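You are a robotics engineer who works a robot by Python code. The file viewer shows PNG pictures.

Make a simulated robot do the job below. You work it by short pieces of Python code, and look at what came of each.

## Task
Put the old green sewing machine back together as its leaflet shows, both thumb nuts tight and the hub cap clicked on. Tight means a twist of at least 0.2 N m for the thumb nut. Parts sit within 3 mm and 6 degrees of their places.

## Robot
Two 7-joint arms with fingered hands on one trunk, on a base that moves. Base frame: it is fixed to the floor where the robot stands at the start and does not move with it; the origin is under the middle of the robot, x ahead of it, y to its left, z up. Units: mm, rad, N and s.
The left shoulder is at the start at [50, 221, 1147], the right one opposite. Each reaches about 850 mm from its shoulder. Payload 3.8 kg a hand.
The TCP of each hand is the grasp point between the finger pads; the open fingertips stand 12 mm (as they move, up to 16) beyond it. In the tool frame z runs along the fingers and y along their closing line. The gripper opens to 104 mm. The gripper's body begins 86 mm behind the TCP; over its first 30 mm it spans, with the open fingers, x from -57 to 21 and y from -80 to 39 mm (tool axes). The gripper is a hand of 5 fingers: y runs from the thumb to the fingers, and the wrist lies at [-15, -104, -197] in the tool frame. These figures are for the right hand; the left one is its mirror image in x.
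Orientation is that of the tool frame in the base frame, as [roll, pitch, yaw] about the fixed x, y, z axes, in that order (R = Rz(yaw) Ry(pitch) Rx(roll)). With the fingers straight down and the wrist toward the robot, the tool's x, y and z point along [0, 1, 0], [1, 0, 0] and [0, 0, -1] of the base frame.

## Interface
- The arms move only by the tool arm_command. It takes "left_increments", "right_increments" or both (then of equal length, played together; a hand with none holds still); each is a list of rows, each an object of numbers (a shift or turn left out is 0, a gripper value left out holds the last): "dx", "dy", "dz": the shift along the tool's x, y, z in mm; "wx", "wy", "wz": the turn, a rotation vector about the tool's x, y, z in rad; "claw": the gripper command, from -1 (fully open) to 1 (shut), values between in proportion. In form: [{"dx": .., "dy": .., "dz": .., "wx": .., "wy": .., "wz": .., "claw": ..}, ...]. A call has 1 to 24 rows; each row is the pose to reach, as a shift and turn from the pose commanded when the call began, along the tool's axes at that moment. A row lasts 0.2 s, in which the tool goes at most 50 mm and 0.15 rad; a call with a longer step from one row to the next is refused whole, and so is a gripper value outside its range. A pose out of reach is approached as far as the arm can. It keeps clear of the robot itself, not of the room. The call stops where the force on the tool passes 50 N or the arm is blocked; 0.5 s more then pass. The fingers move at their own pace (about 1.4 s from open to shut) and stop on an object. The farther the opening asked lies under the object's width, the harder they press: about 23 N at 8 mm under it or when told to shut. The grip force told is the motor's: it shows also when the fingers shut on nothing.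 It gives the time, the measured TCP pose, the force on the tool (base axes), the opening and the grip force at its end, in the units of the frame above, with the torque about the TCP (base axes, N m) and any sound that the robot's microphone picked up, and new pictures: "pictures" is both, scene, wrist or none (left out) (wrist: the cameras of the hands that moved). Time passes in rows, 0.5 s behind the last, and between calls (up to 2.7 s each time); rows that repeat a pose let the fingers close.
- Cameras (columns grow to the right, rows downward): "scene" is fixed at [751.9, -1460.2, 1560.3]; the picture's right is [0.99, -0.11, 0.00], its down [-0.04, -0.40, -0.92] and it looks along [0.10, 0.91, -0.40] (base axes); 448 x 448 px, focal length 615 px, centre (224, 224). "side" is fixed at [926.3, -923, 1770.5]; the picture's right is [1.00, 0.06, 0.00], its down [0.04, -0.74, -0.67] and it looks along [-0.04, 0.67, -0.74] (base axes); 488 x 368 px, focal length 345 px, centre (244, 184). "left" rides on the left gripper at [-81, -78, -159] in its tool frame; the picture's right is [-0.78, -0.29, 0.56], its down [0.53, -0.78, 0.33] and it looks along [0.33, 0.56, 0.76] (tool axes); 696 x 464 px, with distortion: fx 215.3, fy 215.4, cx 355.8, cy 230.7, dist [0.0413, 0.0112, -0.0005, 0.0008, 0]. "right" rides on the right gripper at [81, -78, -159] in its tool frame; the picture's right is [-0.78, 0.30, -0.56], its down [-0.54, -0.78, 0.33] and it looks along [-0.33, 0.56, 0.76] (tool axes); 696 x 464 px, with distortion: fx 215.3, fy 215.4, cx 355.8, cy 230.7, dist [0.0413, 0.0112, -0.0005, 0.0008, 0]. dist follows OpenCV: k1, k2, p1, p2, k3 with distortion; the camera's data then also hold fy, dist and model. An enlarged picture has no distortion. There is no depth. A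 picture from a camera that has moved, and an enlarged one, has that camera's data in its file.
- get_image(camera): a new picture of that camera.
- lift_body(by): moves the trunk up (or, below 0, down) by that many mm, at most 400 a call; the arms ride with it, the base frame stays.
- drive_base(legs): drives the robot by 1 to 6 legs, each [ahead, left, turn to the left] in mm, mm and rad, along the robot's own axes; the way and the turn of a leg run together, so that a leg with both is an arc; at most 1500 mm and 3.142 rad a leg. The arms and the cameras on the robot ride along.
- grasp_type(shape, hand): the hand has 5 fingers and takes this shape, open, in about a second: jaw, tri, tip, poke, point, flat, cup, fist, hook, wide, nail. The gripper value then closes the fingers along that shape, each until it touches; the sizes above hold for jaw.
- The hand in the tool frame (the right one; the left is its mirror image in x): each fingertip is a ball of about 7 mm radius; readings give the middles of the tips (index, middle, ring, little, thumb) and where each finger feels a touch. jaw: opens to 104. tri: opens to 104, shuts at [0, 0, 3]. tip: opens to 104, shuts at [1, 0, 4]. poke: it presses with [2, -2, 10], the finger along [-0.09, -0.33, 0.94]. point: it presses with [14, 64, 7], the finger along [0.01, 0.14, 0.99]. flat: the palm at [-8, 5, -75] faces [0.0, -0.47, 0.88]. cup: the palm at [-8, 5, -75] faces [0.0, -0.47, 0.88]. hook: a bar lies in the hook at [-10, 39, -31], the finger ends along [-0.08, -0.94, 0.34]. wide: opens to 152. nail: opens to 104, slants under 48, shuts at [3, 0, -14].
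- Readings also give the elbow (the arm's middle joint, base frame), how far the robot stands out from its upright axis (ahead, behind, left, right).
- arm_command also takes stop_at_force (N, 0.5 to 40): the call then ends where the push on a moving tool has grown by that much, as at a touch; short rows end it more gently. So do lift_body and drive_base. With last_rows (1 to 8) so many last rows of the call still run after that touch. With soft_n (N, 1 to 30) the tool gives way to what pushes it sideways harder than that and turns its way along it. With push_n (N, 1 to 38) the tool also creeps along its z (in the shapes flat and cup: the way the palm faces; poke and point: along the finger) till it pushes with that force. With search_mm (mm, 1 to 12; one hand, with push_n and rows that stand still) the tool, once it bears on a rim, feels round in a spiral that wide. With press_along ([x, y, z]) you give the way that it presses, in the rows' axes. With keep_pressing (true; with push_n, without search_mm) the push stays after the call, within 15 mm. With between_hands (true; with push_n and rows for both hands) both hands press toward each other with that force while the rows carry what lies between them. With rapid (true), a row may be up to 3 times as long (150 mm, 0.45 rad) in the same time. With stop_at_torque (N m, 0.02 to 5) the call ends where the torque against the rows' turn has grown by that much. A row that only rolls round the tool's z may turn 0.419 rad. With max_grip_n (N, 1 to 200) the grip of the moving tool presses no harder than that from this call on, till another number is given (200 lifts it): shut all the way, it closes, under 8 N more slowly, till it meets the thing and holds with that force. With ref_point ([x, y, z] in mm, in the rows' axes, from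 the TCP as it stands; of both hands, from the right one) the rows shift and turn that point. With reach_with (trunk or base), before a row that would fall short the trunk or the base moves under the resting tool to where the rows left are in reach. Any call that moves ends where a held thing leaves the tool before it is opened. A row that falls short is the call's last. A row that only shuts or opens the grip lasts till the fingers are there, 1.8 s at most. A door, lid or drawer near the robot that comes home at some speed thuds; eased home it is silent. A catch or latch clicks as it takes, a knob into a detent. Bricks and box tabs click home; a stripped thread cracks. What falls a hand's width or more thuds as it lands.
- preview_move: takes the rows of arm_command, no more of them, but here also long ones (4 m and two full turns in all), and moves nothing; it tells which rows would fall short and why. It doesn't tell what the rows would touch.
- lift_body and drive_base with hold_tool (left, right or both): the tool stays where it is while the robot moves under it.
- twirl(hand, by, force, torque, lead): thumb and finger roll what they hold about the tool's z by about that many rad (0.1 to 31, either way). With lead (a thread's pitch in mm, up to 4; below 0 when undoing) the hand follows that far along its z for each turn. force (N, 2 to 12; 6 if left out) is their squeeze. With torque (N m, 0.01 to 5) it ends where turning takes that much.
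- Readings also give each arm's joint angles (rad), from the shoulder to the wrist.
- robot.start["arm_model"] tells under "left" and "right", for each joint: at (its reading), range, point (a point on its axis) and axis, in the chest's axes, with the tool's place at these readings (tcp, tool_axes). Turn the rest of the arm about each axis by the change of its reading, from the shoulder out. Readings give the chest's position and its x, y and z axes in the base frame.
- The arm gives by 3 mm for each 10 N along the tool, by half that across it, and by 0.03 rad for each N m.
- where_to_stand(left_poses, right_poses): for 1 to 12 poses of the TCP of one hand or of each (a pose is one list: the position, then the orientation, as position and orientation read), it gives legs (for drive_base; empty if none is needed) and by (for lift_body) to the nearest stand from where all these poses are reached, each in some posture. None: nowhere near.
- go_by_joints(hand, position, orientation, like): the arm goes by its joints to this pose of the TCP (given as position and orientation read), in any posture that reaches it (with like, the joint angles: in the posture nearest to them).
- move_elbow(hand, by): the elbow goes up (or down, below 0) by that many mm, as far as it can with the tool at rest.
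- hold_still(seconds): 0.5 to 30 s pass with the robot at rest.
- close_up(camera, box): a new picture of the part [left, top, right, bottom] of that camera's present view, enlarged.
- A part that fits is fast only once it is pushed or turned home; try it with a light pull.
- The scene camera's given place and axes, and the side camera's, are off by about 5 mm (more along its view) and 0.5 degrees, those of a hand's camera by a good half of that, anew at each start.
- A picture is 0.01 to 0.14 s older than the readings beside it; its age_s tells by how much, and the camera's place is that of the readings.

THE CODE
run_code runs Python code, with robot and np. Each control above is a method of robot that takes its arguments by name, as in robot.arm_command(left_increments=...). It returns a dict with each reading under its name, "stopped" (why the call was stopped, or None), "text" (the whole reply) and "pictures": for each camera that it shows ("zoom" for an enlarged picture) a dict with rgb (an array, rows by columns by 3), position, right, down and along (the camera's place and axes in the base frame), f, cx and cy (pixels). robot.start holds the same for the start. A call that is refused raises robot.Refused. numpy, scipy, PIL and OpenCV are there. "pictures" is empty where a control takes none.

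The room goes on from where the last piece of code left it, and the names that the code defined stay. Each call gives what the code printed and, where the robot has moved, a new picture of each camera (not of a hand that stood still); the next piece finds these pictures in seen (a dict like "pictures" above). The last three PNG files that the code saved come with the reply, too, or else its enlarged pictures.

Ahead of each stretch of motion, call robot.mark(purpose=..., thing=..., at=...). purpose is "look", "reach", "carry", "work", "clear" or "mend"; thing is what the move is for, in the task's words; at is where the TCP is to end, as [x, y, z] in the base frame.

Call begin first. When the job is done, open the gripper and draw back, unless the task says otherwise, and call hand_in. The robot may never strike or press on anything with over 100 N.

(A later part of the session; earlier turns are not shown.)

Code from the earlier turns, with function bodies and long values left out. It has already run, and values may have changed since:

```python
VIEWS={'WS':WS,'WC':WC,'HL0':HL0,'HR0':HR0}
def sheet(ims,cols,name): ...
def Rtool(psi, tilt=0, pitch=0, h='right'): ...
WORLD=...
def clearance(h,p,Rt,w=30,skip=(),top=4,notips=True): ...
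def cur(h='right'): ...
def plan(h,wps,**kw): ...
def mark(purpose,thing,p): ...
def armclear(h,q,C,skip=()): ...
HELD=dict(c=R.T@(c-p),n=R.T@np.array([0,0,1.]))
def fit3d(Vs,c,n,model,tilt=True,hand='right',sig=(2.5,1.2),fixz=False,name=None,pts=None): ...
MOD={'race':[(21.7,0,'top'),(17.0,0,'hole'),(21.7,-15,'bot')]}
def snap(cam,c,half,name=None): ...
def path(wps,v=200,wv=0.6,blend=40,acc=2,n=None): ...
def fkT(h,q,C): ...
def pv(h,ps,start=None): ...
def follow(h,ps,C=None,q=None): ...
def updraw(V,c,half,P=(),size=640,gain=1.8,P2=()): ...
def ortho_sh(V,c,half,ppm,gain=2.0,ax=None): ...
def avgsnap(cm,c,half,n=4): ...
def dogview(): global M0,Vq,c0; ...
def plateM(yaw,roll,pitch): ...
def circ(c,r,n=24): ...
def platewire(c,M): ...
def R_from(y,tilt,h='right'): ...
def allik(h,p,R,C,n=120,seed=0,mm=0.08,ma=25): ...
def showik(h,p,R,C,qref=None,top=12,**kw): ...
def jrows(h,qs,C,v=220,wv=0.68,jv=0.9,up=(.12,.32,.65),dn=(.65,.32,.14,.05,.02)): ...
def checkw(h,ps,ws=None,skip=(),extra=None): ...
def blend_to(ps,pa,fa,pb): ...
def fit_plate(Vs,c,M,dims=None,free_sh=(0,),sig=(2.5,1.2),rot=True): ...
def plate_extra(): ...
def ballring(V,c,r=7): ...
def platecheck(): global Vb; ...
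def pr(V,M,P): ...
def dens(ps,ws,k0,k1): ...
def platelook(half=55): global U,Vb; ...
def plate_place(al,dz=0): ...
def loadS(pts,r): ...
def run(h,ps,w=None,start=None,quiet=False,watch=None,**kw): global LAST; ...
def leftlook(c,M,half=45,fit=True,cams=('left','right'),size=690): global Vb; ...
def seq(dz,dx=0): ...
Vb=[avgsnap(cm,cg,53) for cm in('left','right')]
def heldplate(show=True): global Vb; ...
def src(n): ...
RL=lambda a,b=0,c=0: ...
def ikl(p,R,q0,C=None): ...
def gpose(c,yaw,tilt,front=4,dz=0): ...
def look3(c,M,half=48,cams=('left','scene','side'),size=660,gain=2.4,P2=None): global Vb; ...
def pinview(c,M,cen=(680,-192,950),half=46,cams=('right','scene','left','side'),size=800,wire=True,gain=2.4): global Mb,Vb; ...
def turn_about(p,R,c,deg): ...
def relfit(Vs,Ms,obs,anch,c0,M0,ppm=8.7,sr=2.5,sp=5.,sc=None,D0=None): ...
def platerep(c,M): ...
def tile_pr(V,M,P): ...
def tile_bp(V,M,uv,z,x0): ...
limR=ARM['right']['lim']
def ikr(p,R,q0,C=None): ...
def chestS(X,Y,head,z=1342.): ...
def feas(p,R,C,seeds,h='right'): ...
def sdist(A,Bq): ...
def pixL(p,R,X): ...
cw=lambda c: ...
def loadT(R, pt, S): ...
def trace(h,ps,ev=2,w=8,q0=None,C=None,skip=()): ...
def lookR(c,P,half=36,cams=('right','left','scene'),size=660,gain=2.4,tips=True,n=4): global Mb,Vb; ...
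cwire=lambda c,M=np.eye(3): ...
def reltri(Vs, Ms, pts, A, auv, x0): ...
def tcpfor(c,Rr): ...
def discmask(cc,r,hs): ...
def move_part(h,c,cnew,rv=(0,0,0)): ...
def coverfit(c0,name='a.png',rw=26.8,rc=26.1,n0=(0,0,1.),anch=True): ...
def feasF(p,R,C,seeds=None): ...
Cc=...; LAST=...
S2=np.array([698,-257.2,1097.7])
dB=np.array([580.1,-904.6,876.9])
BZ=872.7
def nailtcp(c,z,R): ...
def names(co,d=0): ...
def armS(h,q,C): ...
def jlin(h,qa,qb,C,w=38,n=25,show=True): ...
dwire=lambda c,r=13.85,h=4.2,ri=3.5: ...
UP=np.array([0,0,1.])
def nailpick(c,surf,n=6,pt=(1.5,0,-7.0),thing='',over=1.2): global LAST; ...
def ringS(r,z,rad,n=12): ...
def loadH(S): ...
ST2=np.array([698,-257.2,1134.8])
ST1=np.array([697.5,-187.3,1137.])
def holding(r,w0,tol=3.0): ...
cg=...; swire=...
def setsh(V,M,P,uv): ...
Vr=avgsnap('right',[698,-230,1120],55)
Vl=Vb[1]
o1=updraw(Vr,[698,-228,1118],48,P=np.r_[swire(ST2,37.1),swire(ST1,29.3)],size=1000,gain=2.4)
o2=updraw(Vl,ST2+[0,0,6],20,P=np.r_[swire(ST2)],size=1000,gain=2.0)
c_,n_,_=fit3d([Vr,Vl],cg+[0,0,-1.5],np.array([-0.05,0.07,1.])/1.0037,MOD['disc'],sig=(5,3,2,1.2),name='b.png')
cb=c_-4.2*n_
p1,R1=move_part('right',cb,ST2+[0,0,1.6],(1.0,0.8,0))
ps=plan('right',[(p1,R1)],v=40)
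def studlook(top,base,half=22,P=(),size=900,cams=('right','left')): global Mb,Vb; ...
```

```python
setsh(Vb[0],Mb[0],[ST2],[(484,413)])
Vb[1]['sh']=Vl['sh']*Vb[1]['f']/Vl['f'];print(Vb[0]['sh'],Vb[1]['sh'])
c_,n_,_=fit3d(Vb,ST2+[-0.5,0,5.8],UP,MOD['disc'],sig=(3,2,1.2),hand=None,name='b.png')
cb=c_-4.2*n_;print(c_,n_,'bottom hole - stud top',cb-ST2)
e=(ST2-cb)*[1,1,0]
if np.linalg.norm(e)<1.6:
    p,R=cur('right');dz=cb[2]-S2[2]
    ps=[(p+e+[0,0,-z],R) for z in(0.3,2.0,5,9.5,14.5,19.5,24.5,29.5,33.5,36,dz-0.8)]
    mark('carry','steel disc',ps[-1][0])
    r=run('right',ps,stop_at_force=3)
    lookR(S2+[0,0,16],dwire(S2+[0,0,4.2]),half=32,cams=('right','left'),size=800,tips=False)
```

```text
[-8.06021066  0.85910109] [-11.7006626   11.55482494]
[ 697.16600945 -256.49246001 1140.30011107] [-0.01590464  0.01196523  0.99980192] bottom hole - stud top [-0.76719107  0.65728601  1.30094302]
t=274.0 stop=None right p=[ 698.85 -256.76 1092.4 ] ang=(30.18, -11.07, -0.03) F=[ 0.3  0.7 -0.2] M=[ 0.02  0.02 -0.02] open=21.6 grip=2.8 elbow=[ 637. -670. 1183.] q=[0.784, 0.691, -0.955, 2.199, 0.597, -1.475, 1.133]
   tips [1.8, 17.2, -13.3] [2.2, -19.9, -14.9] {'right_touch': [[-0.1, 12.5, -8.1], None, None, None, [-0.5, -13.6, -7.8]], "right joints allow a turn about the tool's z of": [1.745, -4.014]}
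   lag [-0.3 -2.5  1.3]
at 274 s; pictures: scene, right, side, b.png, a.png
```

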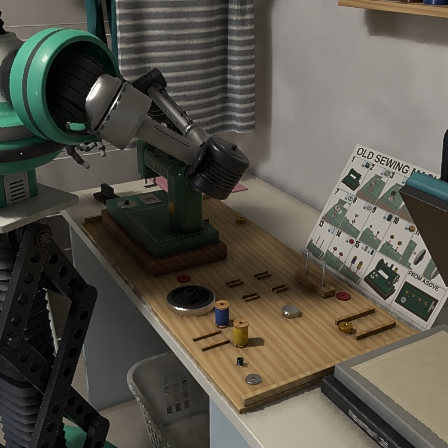

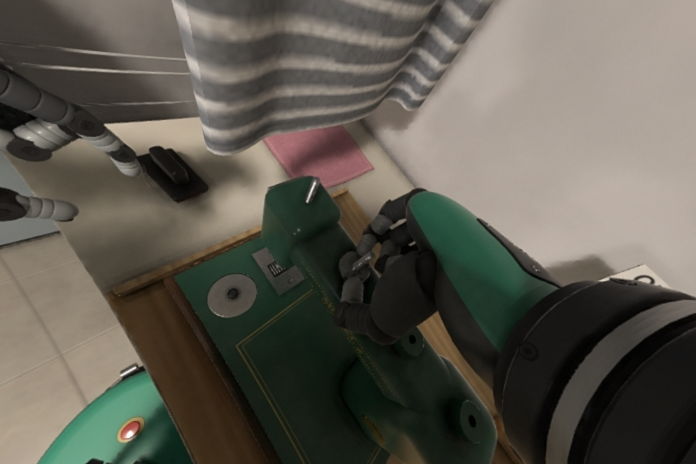

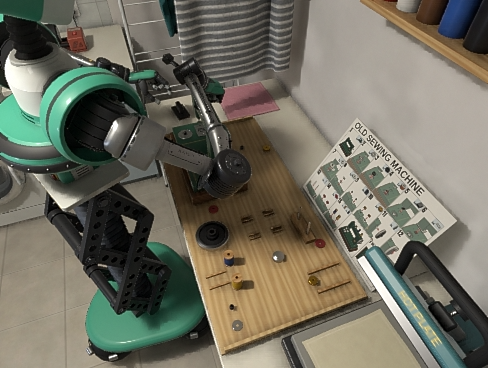

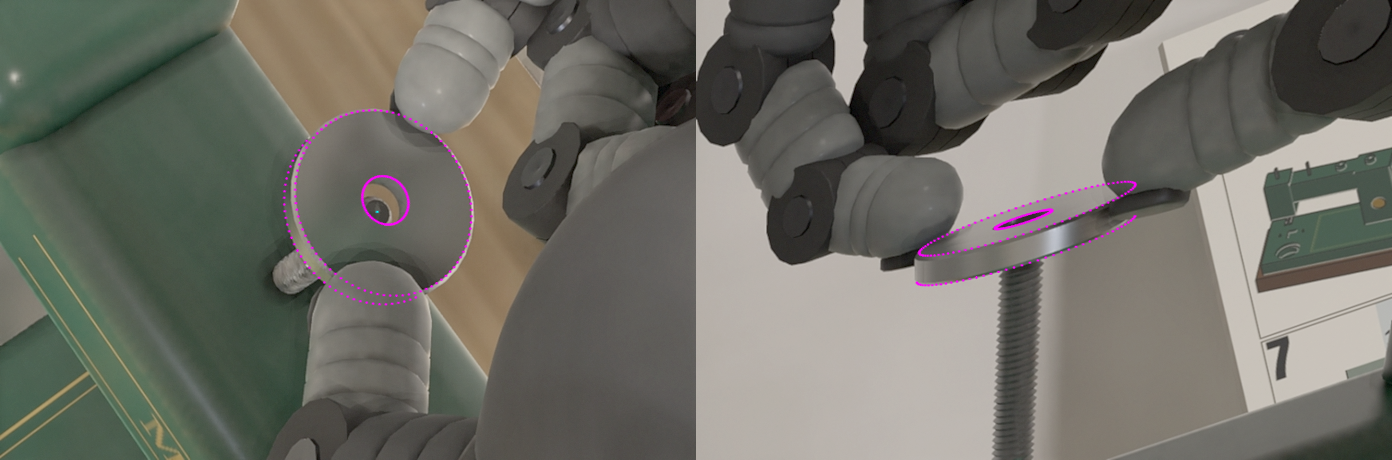

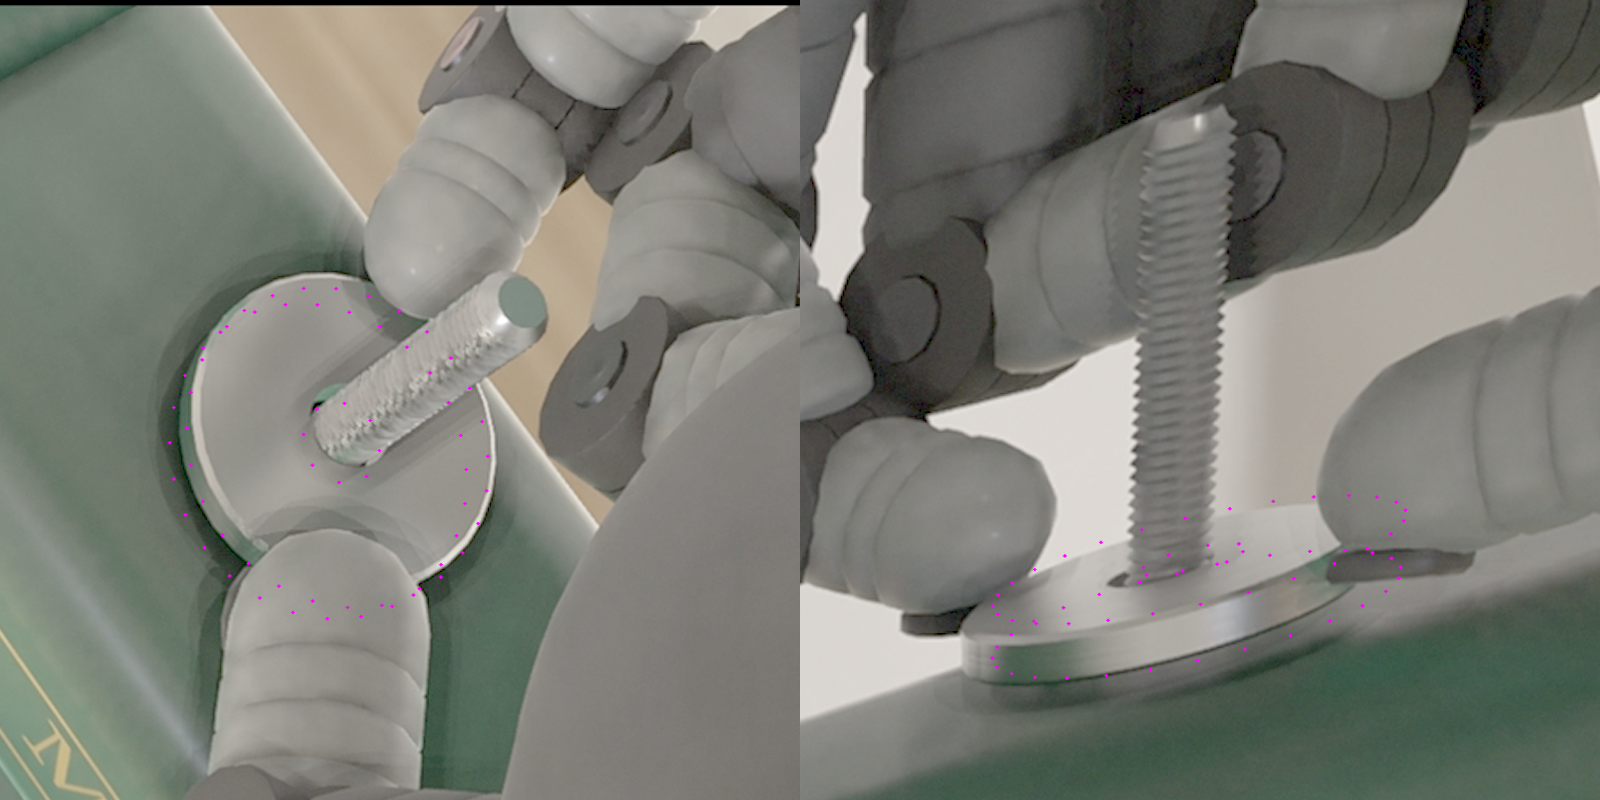

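```python
def addcyl(n,c,r,z0,z1): WORLD[n]=([c[0]-r,c[1]-r,z0],[c[0]+r,c[1]+r,z1],min(r*0.6,(z1-z0)/2))
addcyl('springA',(821.5,-273),6,865,887);addcyl('springB',(581.5,-855.5),6,865,887);addcyl('nutA',(909,-308.7),13,860,887);addcyl('nutB',(817.7,-863),13,860,887)
addcyl('feltA',(631.5,-519.7),16,870,876.7);addcyl('feltB',(898.5,-759),16,870,876.7)
for k in('ledgeR','pressbase','presslid','wheel','blue','yellow','holder','cap'): print(k,WORLD[k])
def chain(wps,q0=None,w=38,skip=(),start=None,v=240,wv=0.68,blend=70,extra=None):
    ps=path([start or cur('right')]+[(np.array(p_,float),R_) for p_,R_ in wps],v=v,wv=wv,blend=blend);Q=follow('right',ps,Cc,q0)
    err=max(np.linalg.norm(fkT('right',q,Cc)[0]-p_) for q,(p_,R_) in zip(Q,ps));m=np.minimum(Q-limR[:,0],limR[:,1]-Q).min()
    return ps,Q,dict(n=len(ps),err=round(float(err),1),m=round(float(m),2),dq=round(float(np.abs(np.diff(Q,axis=0)).max()),2),q6min=round(float(np.abs(Q[:,5]).min()),2),arm=min(armclear('right',q,Cc) for q in Q[::2]),hand=min((clearance('right',p_,R_,w,skip,top=1)[0] for p_,R_ in ps[3:]),key=lambda x:x[1]),end=Q[-1].round(2).tolist())
p,R=cur('right')
for psi in(-90,-75,-60,-45,-30,-15,0,15,30):
    Rb=Rtool(psi,-10);pb=nailtcp(dB,BZ+1,Rb)
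    for via in([720,-560,1130],[760,-600,1100]):
        wps=[(p+[0,0,62],R),([725,-380,1165],Rtool(30+(psi-30)*0.2,-10)),(via,Rtool(30+(psi-30)*0.5,-10)),(pb+[15,30,110],Rb),(pb+[0,0,16],Rb),(pb,Rb)]
        ps,Q,inf=chain(wps,skip=('board','table'));print(psi,via,inf)
```

```text
ledgeR (array([ 523.8, -953. ,  862.3]), array([ 936.8, -941. ,  886.3]), 0)
pressbase (array([  638.8, -1351. ,   852.3]), array([1098.8, -976. ,  927.3]), 0)
presslid (array([  738.8, -1301. ,  1062.3]), array([1148.8, -976. , 1422.3]), 0)
wheel (array([ 544.8, -676. ,  862.3]), array([ 647.8, -573. ,  894.3]), 8)
blue (array([ 601.8, -740. ,  862.3]), array([ 630.8, -711. ,  921.3]), 5)
yellow (array([ 599.8, -815. ,  862.3]), array([ 628.8, -786. ,  921.3]), 5)
holder ([855, -749, 860], [886, -636, 890.5], 0)
cap ([741, -778, 860], [775, -744, 886], 8)
-90 [720, -560, 1130] {'n': 26, 'err': 50.2, 'm': 0.0, 'dq': 0.26, 'q6min': 1.0, 'arm': (117, 'pillar'), 'hand': ('thumb/springB', -6.3), 'end': [1.15, 1.97, -2.4, 2.05, 0.24, -1.0, 3.0]}
-90 [760, -600, 1100] {'n': 26, 'err': 23.4, 'm': 0.0, 'dq': 0.26, 'q6min': 1.0, 'arm': (117, 'pillar'), 'hand': ('thumb/springB', -6.3), 'end': [1.15, 1.97, -2.4, 2.05, 0.24, -1.0, 3.0]}
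-75 [720, -560, 1130] {'n': 25, 'err': 53.1, 'm': 0.0, 'dq': 0.3, 'q6min': 0.88, 'arm': (117, 'pillar'), 'hand': ('index/ledgeR', -6.1), 'end': [1.44, 2.25, -2.57, 2.04, 0.01, -0.88, 2.62]}
-75 [760, -600, 1100] {'n': 25, 'err': 24.4, 'm': 0.0, 'dq': 0.27, 'q6min': 0.88, 'arm': (117, 'pillar'), 'hand': ('index/ledgeR', -6.1), 'end': [1.05, 1.98, -2.4, 2.04, -0.02, -0.88, 3.0]}
-60 [720, -560, 1130] {'n': 24, 'err': 50.4, 'm': 0.0, 'dq': 0.33, 'q6min': 0.65, 'arm': (117, 'pillar'), 'hand': ('index/ledgeR', -6.1), 'end': [1.56, 2.47, -2.56, 2.01, -0.11, -0.65, 2.25]}
-60 [760, -600, 1100] {'n': 25, 'err': 20.1, 'm': 0.0, 'dq': 0.3, 'q6min': 0.68, 'arm': (117, 'pillar'), 'hand': ('index/ledgeR', -6.1), 'end': [1.38, 2.27, -2.56, 2.01, -0.21, -0.68, 2.58]}
-45 [720, -560, 1130] {'n': 24, 'err': 43.8, 'm': 0.0, 'dq': 0.41, 'q6min': 0.4, 'arm': (117, 'pillar'), 'hand': ('index/ledgeR', -2.5), 'end': [1.55, 2.51, -2.54, 1.94, -0.2, -0.4, 2.09]}
-45 [760, -600, 1100] {'n': 25, 'err': 11.8, 'm': 0.0, 'dq': 0.32, 'q6min': 0.4, 'arm': (117, 'pillar'), 'hand': ('index/ledgeR', -2.5), 'end': [1.52, 2.48, -2.54, 1.94, -0.25, -0.4, 2.18]}
-30 [720, -560, 1130] {'n': 24, 'err': 34.4, 'm': 0.0, 'dq': 0.56, 'q6min': 0.14, 'arm': (117, 'pillar'), 'hand': ('index/ledgeR', 5.6), 'end': [1.56, 2.53, -2.51, 1.86, -0.25, -0.14, 1.93]}
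-30 [760, -600, 1100] {'n': 25, 'err': 2.6, 'm': 0.0, 'dq': 0.32, 'q6min': 0.14, 'arm': (117, 'pillar'), 'hand': ('index/ledgeR', 5.6), 'end': [1.56, 2.54, -2.51, 1.86, -0.2, -0.14, 1.87]}
-15 [720, -560, 1130] {'n': 24, 'err': 25.4, 'm': 0.0, 'dq': 0.37, 'q6min': 0.01, 'arm': (117, 'pillar'), 'hand': ('ring/ledgeR', 5.9), 'end': [1.51, 2.44, -2.51, 1.76, 0.44, 0.11, 1.12]}
-15 [760, -600, 1100] {'n': 25, 'err': 0.1, 'm': 0.01, 'dq': 0.35, 'q6min': 0.01, 'arm': (117, 'pillar'), 'hand': ('ring/ledgeR', 5.9), 'end': [1.53, 2.47, -2.5, 1.76, 0.13, 0.1, 1.4]}
0 [720, -560, 1130] {'n': 24, 'err': 15.6, 'm': 0.0, 'dq': 0.42, 'q6min': 0.04, 'arm': (117, 'pillar'), 'hand': ('ring/ledgeR', 6.1), 'end': [0.91, 1.94, -2.45, 1.65, 1.29, 0.63, 0.54]}
0 [760, -600, 1100] {'n': 25, 'err': 0.1, 'm': 0.03, 'dq': 0.37, 'q6min': 0.0, 'arm': (117, 'pillar'), 'hand': ('ring/ledgeR', 6.1), 'end': [1.33, 2.21, -2.54, 1.65, 0.66, 0.38, 0.89]}
15 [720, -560, 1130] {'n': 24, 'err': 6.8, 'm': 0.0, 'dq': 0.45, 'q6min': 0.11, 'arm': (117, 'pillar'), 'hand': ('little/ledgeR', 7.1), 'end': [1.72, 2.49, -2.42, 1.54, 2.45, -0.61, -1.42]}
15 [760, -600, 1100] {'n': 25, 'err': 0.0, 'm': 0.05, 'dq': 0.38, 'q6min': 0.09, 'arm': (117, 'pillar'), 'hand': ('little/ledgeR', 7.1), 'end': [0.13, 1.75, -1.9, 1.54, 1.3, 0.91, 0.53]}
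30 [720, -560, 1130] {'n': 24, 'err': 0.1, 'm': 0.01, 'dq': 0.46, 'q6min': 0.28, 'arm': (117, 'pillar'), 'hand': ('thumb/ledgeR', 1.1), 'end': [1.83, 2.46, -2.4, 1.42, 2.32, -0.85, -1.53]}
30 [760, -600, 1100] {'n': 25, 'err': 0.1, 'm': 0.06, 'dq': 0.38, 'q6min': 0.29, 'arm': (117, 'pillar'), 'hand': ('thumb/ledgeR', 1.1), 'end': [1.79, 2.43, -2.42, 1.42, 2.39, -0.83, -1.56]}
at 274 s; pictures: none, as the robot has not moved
```

```python
Vs=[avgsnap(cm,[590,-905,880],75) for cm in('scene','side')]
lo,hi,_=WORLD['ledgeR'];P=np.array([[x,y,z] for x in np.arange(524,680,6.) for y,z in((-941,886.3),(-953,886.3),(-941,872.7))])
sheet([updraw(V,[590,-905,880],75,P=P,size=800,gain=1.8)[0] for V in Vs],2,'a.png')
for psi in(-10,0,8):
    Rb=Rtool(psi,-10);pb=nailtcp(dB,BZ+1,Rb)
    wps=[(p+[0,0,62],R),([735,-380,1165],Rtool(30,-10)),([775,-600,1070],Rtool(15,-10)),(pb+[45,50,100],Rb),(pb+[0,0,16],Rb),(pb,Rb)]
    ps,Q,inf=chain(wps,skip=('board','table'));print(psi,inf,pv('right',ps))
    if psi==0: trace('right',ps,2,38)
```

```text
-10 {'n': 25, 'err': 0.1, 'm': 0.06, 'dq': 0.29, 'q6min': 0.01, 'arm': (117, 'pillar'), 'hand': ('ring/ledgeR', 5.9), 'end': [1.5, 2.42, -2.51, 1.72, 0.19, 0.18, 1.31]} every row is in reach
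0 {'n': 25, 'err': 0.1, 'm': 0.04, 'dq': 0.29, 'q6min': 0.01, 'arm': (117, 'pillar'), 'hand': ('ring/ledgeR', 6.1), 'end': [1.42, 2.29, -2.53, 1.65, 0.37, 0.34, 1.11]} every row is in reach
[ 699. -257. 1097.] 30.0 [ 0.79  0.69 -0.95  2.19  0.6  -1.49  1.13] m 0.32 [('middle/stud2', 4.5)] (117, 'pillar') [ 639. -667. 1183.] 
[ 699. -259. 1138.] 30.0 [ 0.86  0.67 -0.9   2.21  0.69 -1.58  1.12] m 0.3 [('tips/stud2', 20.5)] (141, 'pillar') [ 649. -658. 1196.] 
[ 720. -329. 1160.] 30.0 [ 0.8   0.91 -0.72  2.32  0.87 -1.52  1.04] m 0.19 [('tips/boss1', 59.3)] (194, 'pillar') [ 635. -727. 1221.] 
[ 741. -414. 1149.] 27.0 [ 0.56  1.32 -0.52  2.4   1.04 -1.24  0.99] m 0.11 [('tips/boss2', 55.4)] (155, 'presslid') [ 582. -817. 1280.] 
[ 756. -497. 1115.] 22.0 [ 0.33  1.87 -0.55  2.42  1.1  -0.69  1.13] m 0.1 [('tips/pillar', 72.6)] (182, 'presslid') [ 523. -850. 1418.] 
[ 766. -578. 1079.] 17.0 [ 0.38  2.07 -0.86  2.36  0.98 -0.39  1.21] m 0.15 [('tips/shaft', 124.4)] (213, 'presslid') [ 491. -846. 1462.] 
[ 742. -655. 1048.] 12.0 [ 0.55  2.17 -1.24  2.34  0.73 -0.22  1.33] m 0.17 [('index/pinA', 138.3)] (216, 'presslid') [ 452. -853. 1469.] 
[ 699. -729. 1018.] 7.0 [ 0.77  2.27 -1.65  2.29  0.52 -0.09  1.35] m 0.22 [('tips/blue', 112.4)] (197, 'presslid') [ 399. -862. 1459.] 
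[ 656. -803.  987.] 3.0 [ 0.93  2.35 -1.94  2.16  0.43  0.07  1.3 ] m 0.22 [('tips/yellow', 74.0)] (186, 'presslid') [ 359. -864. 1445.] 
[ 614. -867.  944.] 0.0 [ 1.1   2.35 -2.19  1.95  0.39  0.21  1.22] m 0.21 [('tips/yellow', 62.4)] (204, 'presslid') [ 338. -870. 1413.] 
[ 583. -902.  888.] 0.0 [ 1.32  2.31 -2.44  1.72  0.37  0.32  1.13] m 0.12 [('ring/ledgeR', 27.7)] (165, 'ledgeR') [ 333. -877. 1366.] 
[ 580. -905.  869.] 0.0 [ 1.4   2.29 -2.52  1.66  0.37  0.34  1.11] m 0.05 [('ring/ledgeR', 8.9)] (148, 'ledgeR') [ 335. -878. 1349.] 
[ 580. -905.  866.] 0.0 [ 1.42  2.29 -2.53  1.65  0.37  0.34  1.11] m 0.04 [('ring/ledgeR', 6.1)] (145, 'ledgeR') [ 335. -878. 1346.] 
8 {'n': 25, 'err': 0.0, 'm': 0.02, 'dq': 0.29, 'q6min': 0.01, 'arm': (117, 'pillar'), 'hand': ('ring/ledgeR', 7.0), 'end': [1.31, 2.16, -2.54, 1.59, 0.53, 0.48, 0.95]} every row is in reach
at 274 s; pictures: scene, side, a.png
```

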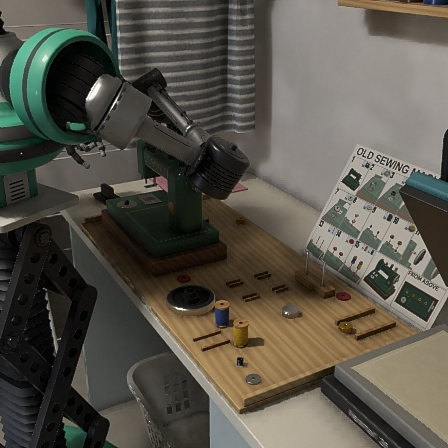

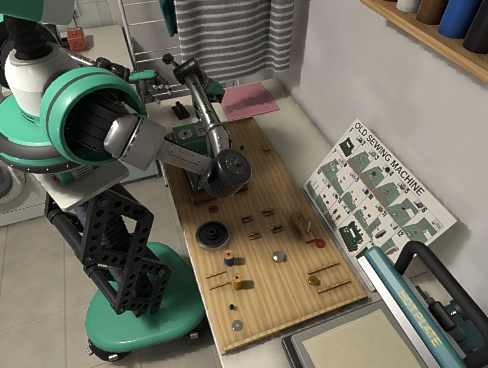

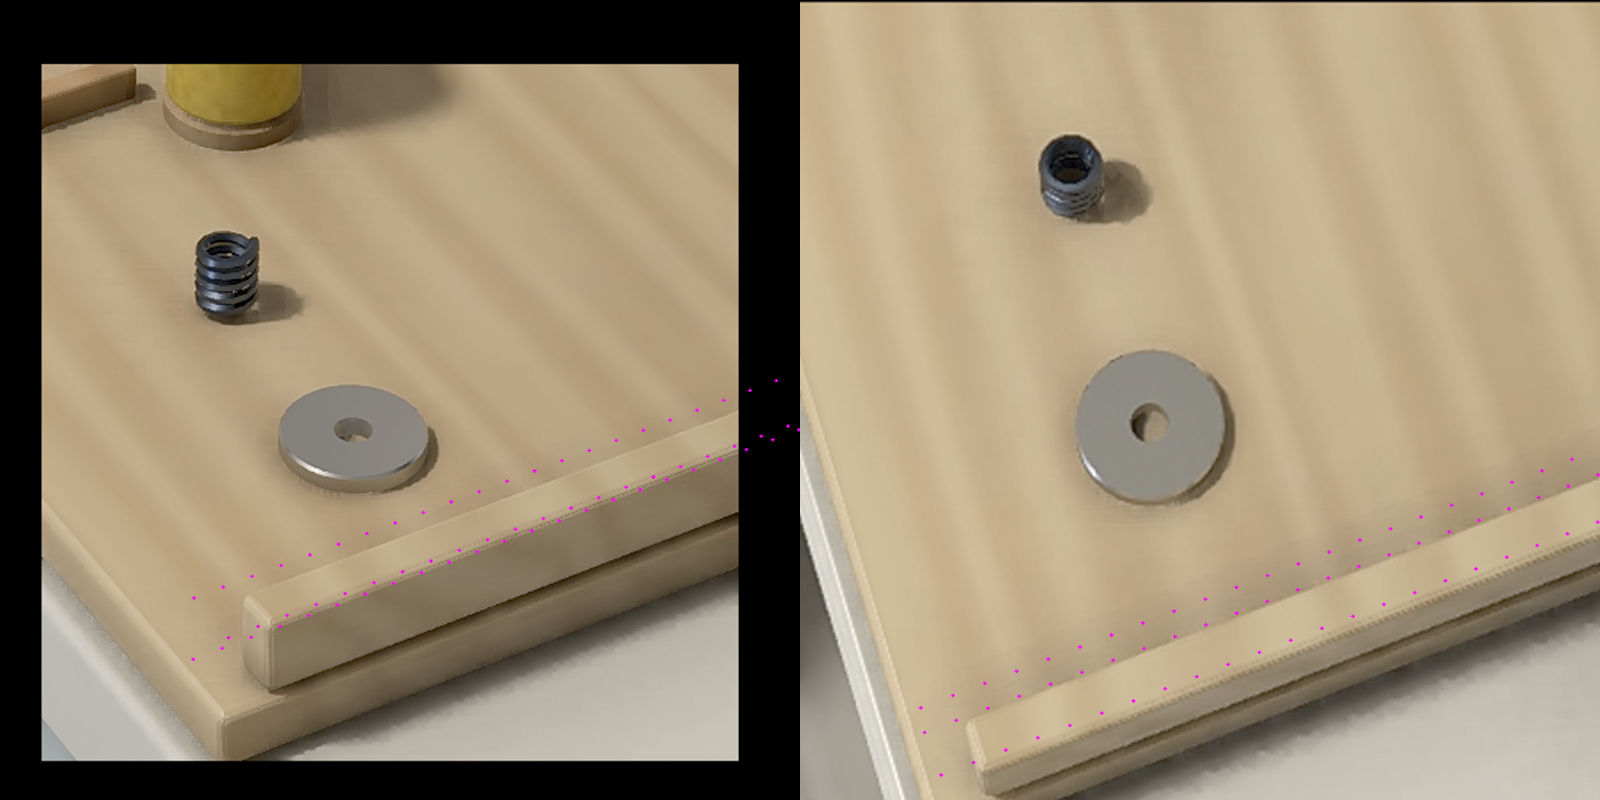

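```python
WORLD['ledgeR']=([530,-956,862],[937,-946,886.5],0)
p,R=cur('right');Rb=Rtool(-8,-10);pb=nailtcp(dB,BZ+1+16,Rb)
wps=[(p+[0,0,62],R),([735,-380,1165],Rtool(30,-10)),([775,-600,1070],Rtool(12,-10)),(pb+[45,40,85],Rb),(pb,Rb)]
psL=plan('right',wps,v=245,wv=0.68,blend=70);hc=checkw('right',psL,[37]*len(psL))
mark('clear','steel disc',p+[0,0,60])
r=run('right',[(p,R)]*2,w=34)
if 'right_touch' not in r:
    mark('reach','steel disc',pb)
    psL=plan('right',wps,v=245,wv=0.68,blend=70)
    r=run('right',psL,w=38)
    lookR(dB+[0,0,10],dwire(dB),half=34,cams=('right','scene','side'))
    V=avgsnap('left',S2+[0,0,15],40);sheet([updraw(V,S2+[0,0,15],30,size=600)[0]],1,'b.png')
```

```text
24 rows; hand [4, 8, 20, 43, 60, 56, 56, 54, 77, 102, 135, 143, 138, 124, 105, 83, 69, 64, 50, 41, 29, 24, 22, 22] ('middle/stud2', 4.5) arm (117, 'pillar') ikerr 0.1 margin 0.09 end [ 1.44  2.42 -2.46  1.76  0.16  0.2   1.35]
  steps 48 0.062 every row is in reach
t=275.5 stop=None right p=[ 698.91 -256.87 1092.71] ang=(30.17, -11.08, -0.03) F=[0.2 0.1 0.4] M=[-0.01  0.04  0.02] open=33.7 grip=0.0 elbow=[ 637. -670. 1183.] q=[0.784, 0.691, -0.955, 2.199, 0.597, -1.475, 1.134]
   tips [2.0, 24.2, -14.2] [1.9, -25.0, -15.6] {'right_mean force': [0.14, 0.01, -0.06], "right joints allow a turn about the tool's z of": [1.745, -4.014]}
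   lag [-0.9 -2.2  0.6]
t=280.5 stop=None right p=[ 578.2  -903.4   879.29] ang=(-8.06, -9.92, -0.33) F=[-0.2  0.3 -0.4] M=[-0.01  0.   -0.04] open=37.6 grip=0.0 elbow=[ 308. -872. 1352.] q=[1.415, 2.4, -2.466, 1.754, 0.291, 0.209, 1.234]
   tips [1.9, 25.9, -14.4] [2.1, -28.3, -15.0] {"right joints allow a turn about the tool's z of": [3.142, -6.283]}
   lag [-0.4 -3.4  1.4]
at 281 s; pictures: scene, right, side, a.png, b.png
```

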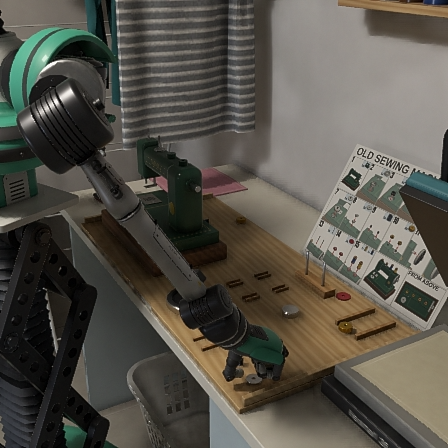

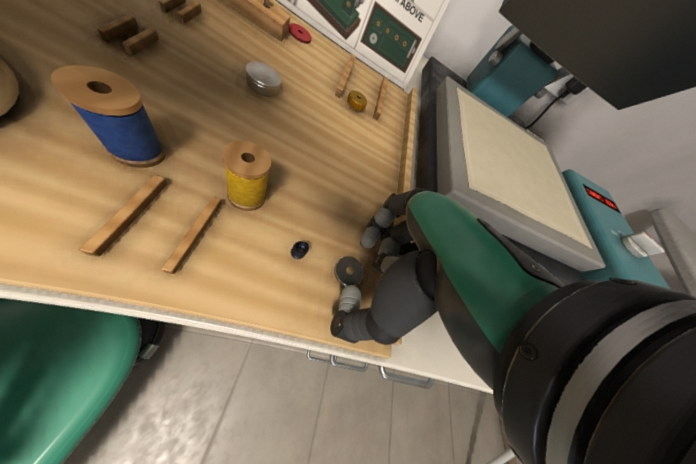

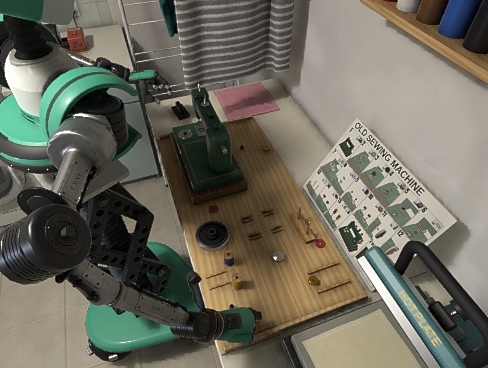

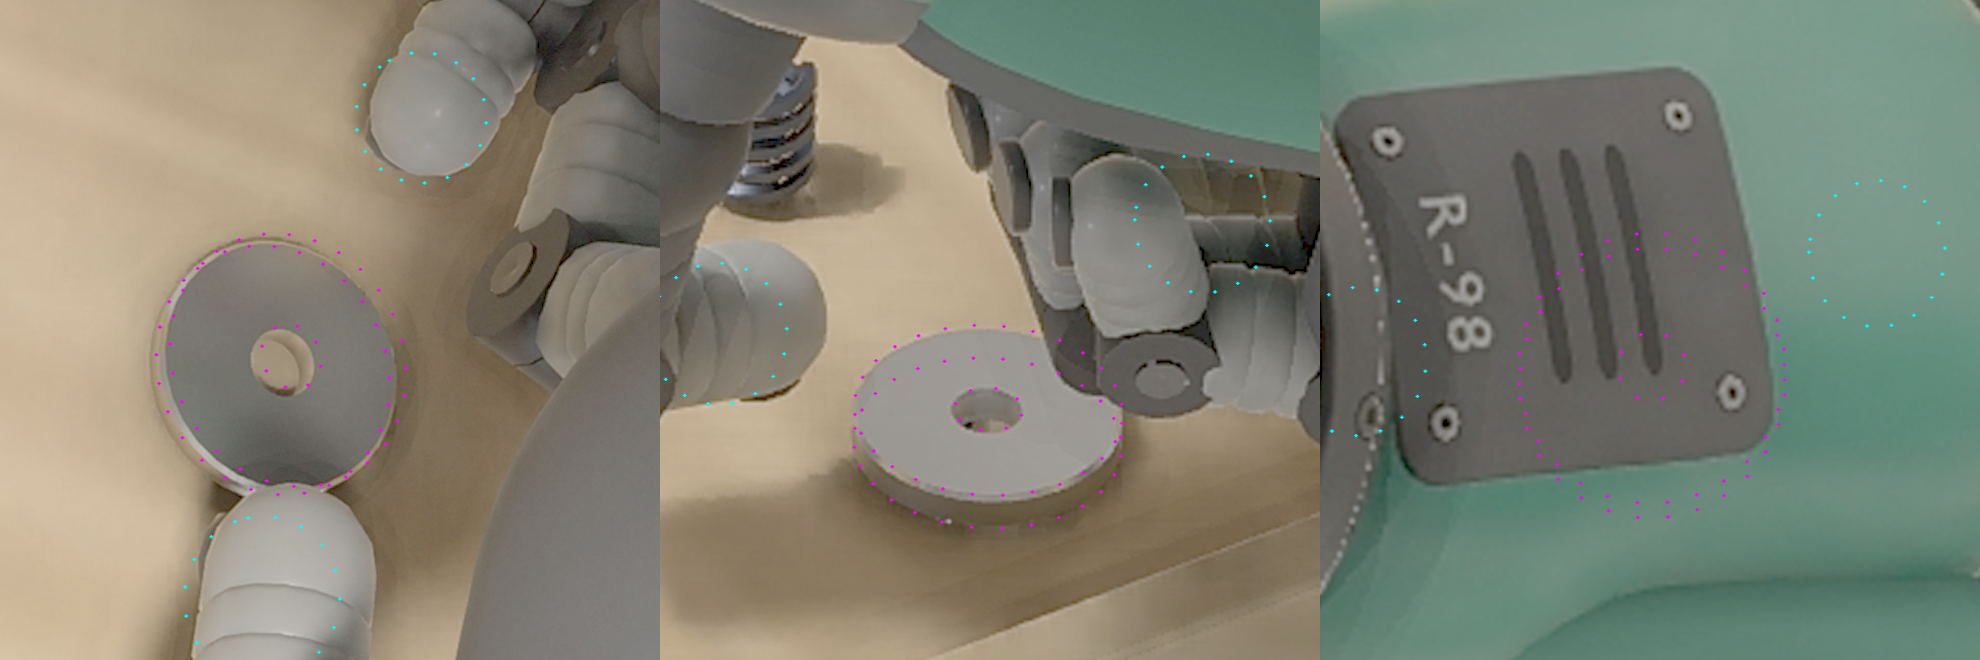

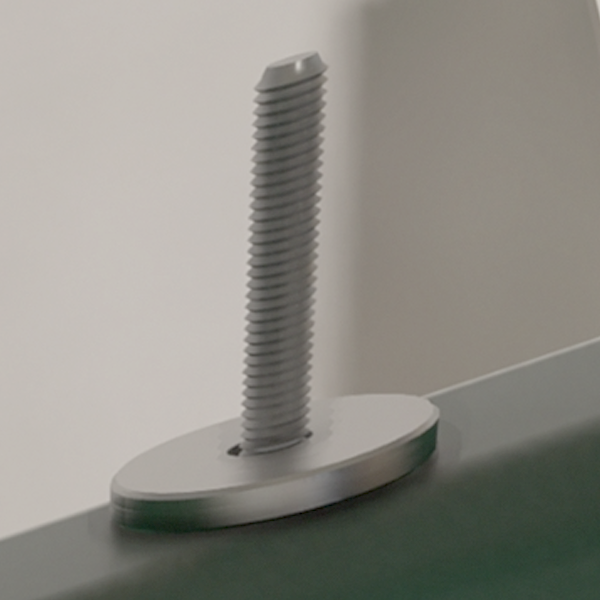

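```python
for nm_,c in(('nutB',(817.7,-863,880)),('cap',(758.5,-759.5,880)),('springB',(581.5,-855.5,880)),('yellow',(616,-800,900)),('blue',(617.6,-724.8,900))): snap('right',c,45,'DB_'+nm_)
cd_,_,_=fit3d(Vb[:1],dB,UP,MOD['disc'],tilt=False,fixz=True,sig=(4,2.5,1.2));print(cd_)
r=nailpick(cd_,BZ,6,thing='steel disc')
lookR(dB+[0,0,3],dwire(dB),half=30,cams=('right','scene'))
sheet([updraw(VIEWS['DB_'+n_],c,h_,size=500,gain=2)[0] for n_,c,h_ in(('nutB',(817.7,-863,880),28),('cap',(758.5,-759.5,880),28),('springB',(581.5,-855.5,880),16),('yellow',(616,-800,900),40))],4,'b.png')
```

```text
[ 579.2178411  -903.85576413  876.9       ]
t=281.8 stop=None right p=[ 578.1  -905.07  869.17] ang=(-8.01, -9.81, -0.34) F=[ 0.1 -1.2  0.2] M=[ 0.02 -0.01 -0.02] open=37.6 grip=0.0 elbow=[ 310. -873. 1339.] q=[1.463, 2.389, -2.505, 1.719, 0.29, 0.209, 1.22]
   tips [1.9, 25.9, -14.4] [2.1, -28.3, -15.0] {"right joints allow a turn about the tool's z of": [3.142, -6.283]}
   lag [ 0.5 -2.2 -0.1]
t=284.1 stop=None right p=[ 578.16 -904.59  865.51] ang=(-8.11, -9.75, -0.36) F=[-0.8  0.1  2.2] M=[ 0.02  0.02 -0.01] open=21.5 grip=5.3 elbow=[ 308. -871. 1339.] q=[1.475, 2.388, -2.515, 1.71, 0.29, 0.211, 1.216]
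   tips [3.5, 17.7, -13.3] [3.2, -19.6, -15.4] {'right_mean force': [0.11, -0.06, 1.05], 'right_touch': [[1.2, 13.5, -8.6], None, None, None, [0.5, -13.9, -8.9]], "right joints allow a turn about the tool's z of": [3.142, -6.283]}
   lag [ 0.3 -2.   0.3]
at 284 s; pictures: scene, right, side, a.png, b.png
```

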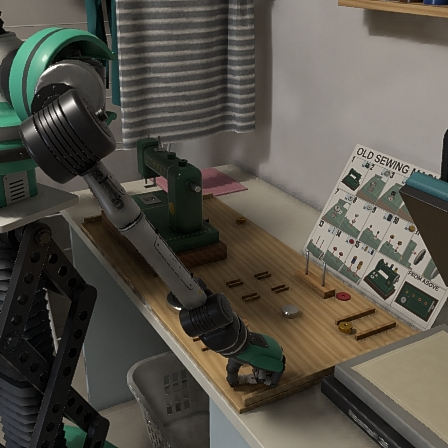

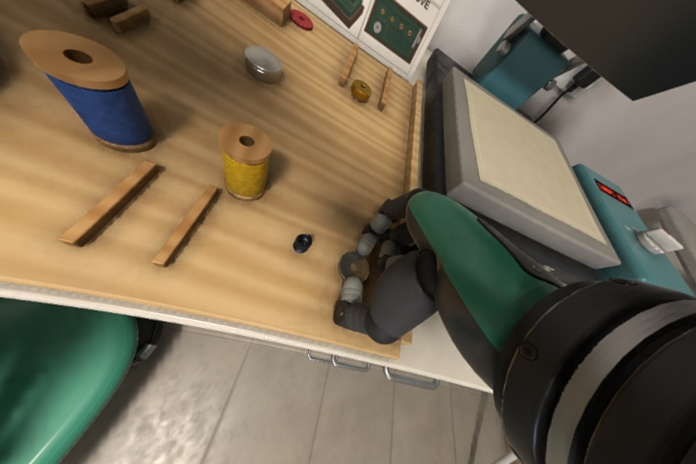

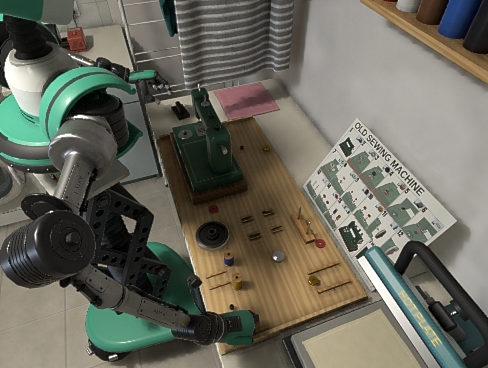

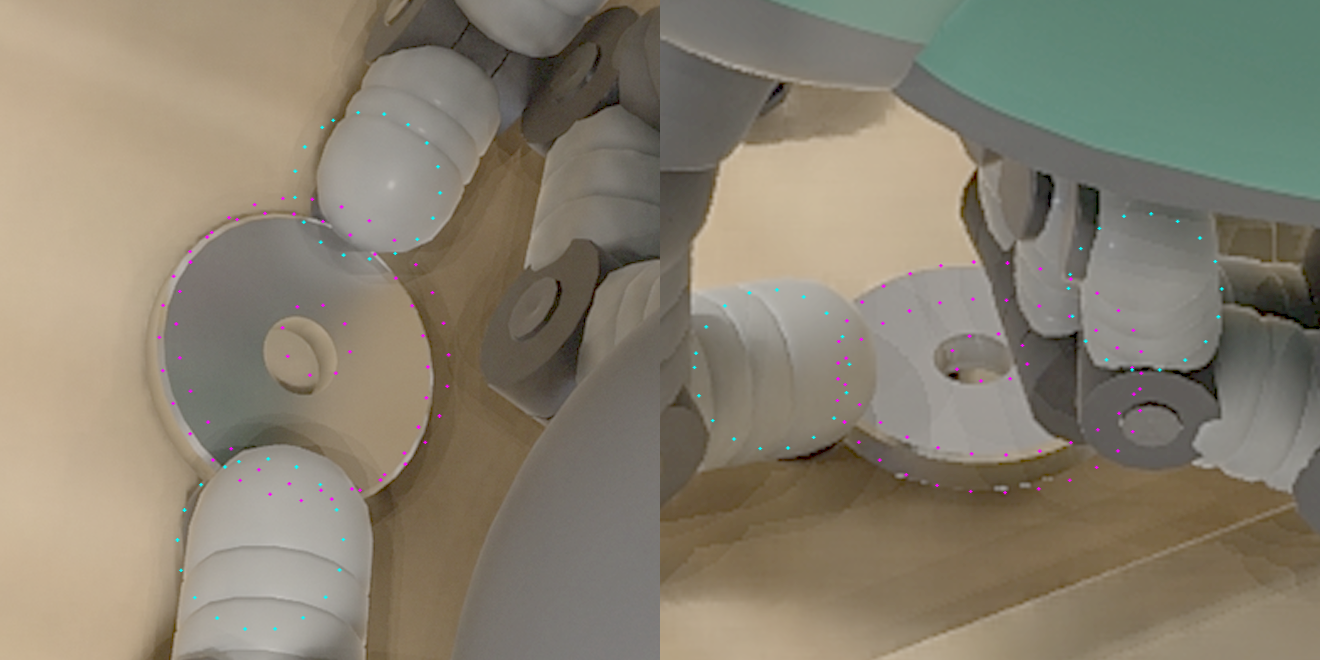

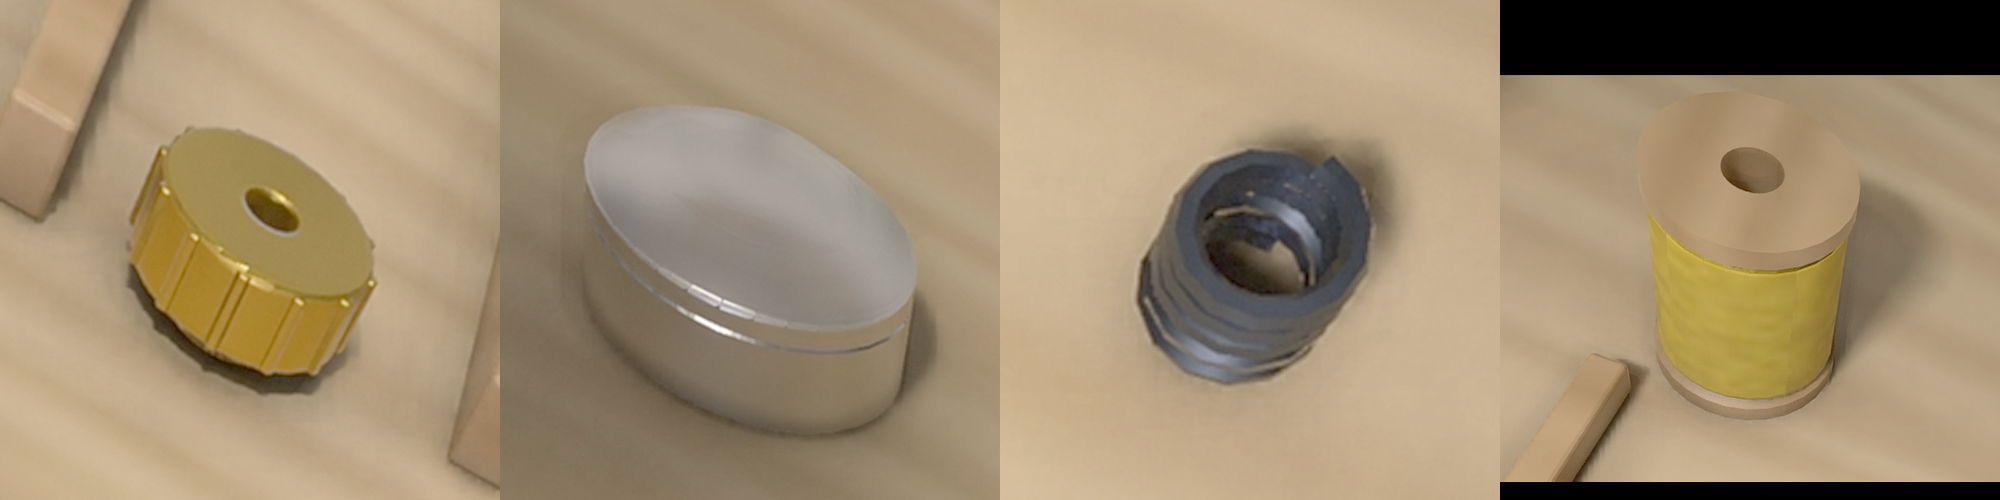

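```python
cd1,_,_=fit3d(Vb[:1],dB+[-1,1,0],UP,MOD['disc'],tilt=False,fixz=True,sig=(4,2.5,1.2))
p,R=cur('right');HELD['c']=R.T@(cd1-p);HELD['M']=R.copy();print(HELD['c'])
Rs=Rtool(30,-10);pe=tcpfor(ST2+[-0.5,0,4.2+5],Rs)+[0,0,1.5];print(pe)
wps=[(p+[45,40,105],R),([775,-600,1075],Rtool(12,-10)),([735,-380,1168],Rs),(pe+[3,-12,22],Rs),(pe,Rs)]
ps,Q,inf=chain([(p+[0,0,19],R)]+wps,w=21,skip=('board','table'));print(inf,pv('right',ps))
w0=LAST['right_opening'];mark('carry','steel disc',pe)
r=run('right',[(p+[0,0,z],R) for z in(4,11,19)])
if holding(r,w0):
    psK=plan('right',wps,v=230,blend=70)
    r=run('right',psK)
    studlook(ST2,S2+[0,0,4.2])
```

```text
[  2.98294314  -0.29480774 -11.04482284]
[ 698.26516708 -257.93569277 1134.1049902 ]
{'n': 24, 'err': 0.1, 'm': 0.07, 'dq': 0.47, 'q6min': 0.02, 'arm': (128, 'pillar'), 'hand': ('tips/stud2', 12.2), 'end': [0.8, 0.61, -0.84, 2.21, 0.62, -1.63, 1.07]} every row is in reach
t=285.1 stop=None right p=[ 579.69 -903.19  884.67] ang=(-8.16, -9.8, -0.35) F=[ 0.6 -0.5 -0.4] M=[-0.01 -0.02  0.01] open=21.0 grip=6.0 elbow=[ 306. -873. 1357.] q=[1.395, 2.402, -2.45, 1.77, 0.3, 0.206, 1.232]
   tips [3.5, 17.7, -13.3] [2.4, -19.6, -15.4] {'right_touch': [[1.6, 13.2, -8.0], None, None, None, [-0.9, -13.5, -7.6]], "right joints allow a turn about the tool's z of": [3.142, -6.283]}
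   lag [-1.4 -3.6 -0.2]
t=290.5 stop=None right p=[ 695.96 -261.58 1138.52] ang=(30.04, -10.3, 0.38) F=[-0.4  0.2  0.1] M=[ 0.02  0.02 -0.01] open=21.5 grip=2.8 elbow=[ 656. -652. 1477.] q=[-0.906, 2.484, 0.878, 2.238, 1.075, -0.843, 1.759]
   tips [2.9, 16.9, -12.3] [2.4, -19.6, -15.4] {'right_touch': [[-0.1, 12.7, -7.7], None, None, None, [0.3, -15.5, -8.7]], "right joints allow a turn about the tool's z of": [0.524, -0.524]}
   lag [-0.4 -1.1  0.2]
at 290 s; pictures: scene, right, side, a.png
```

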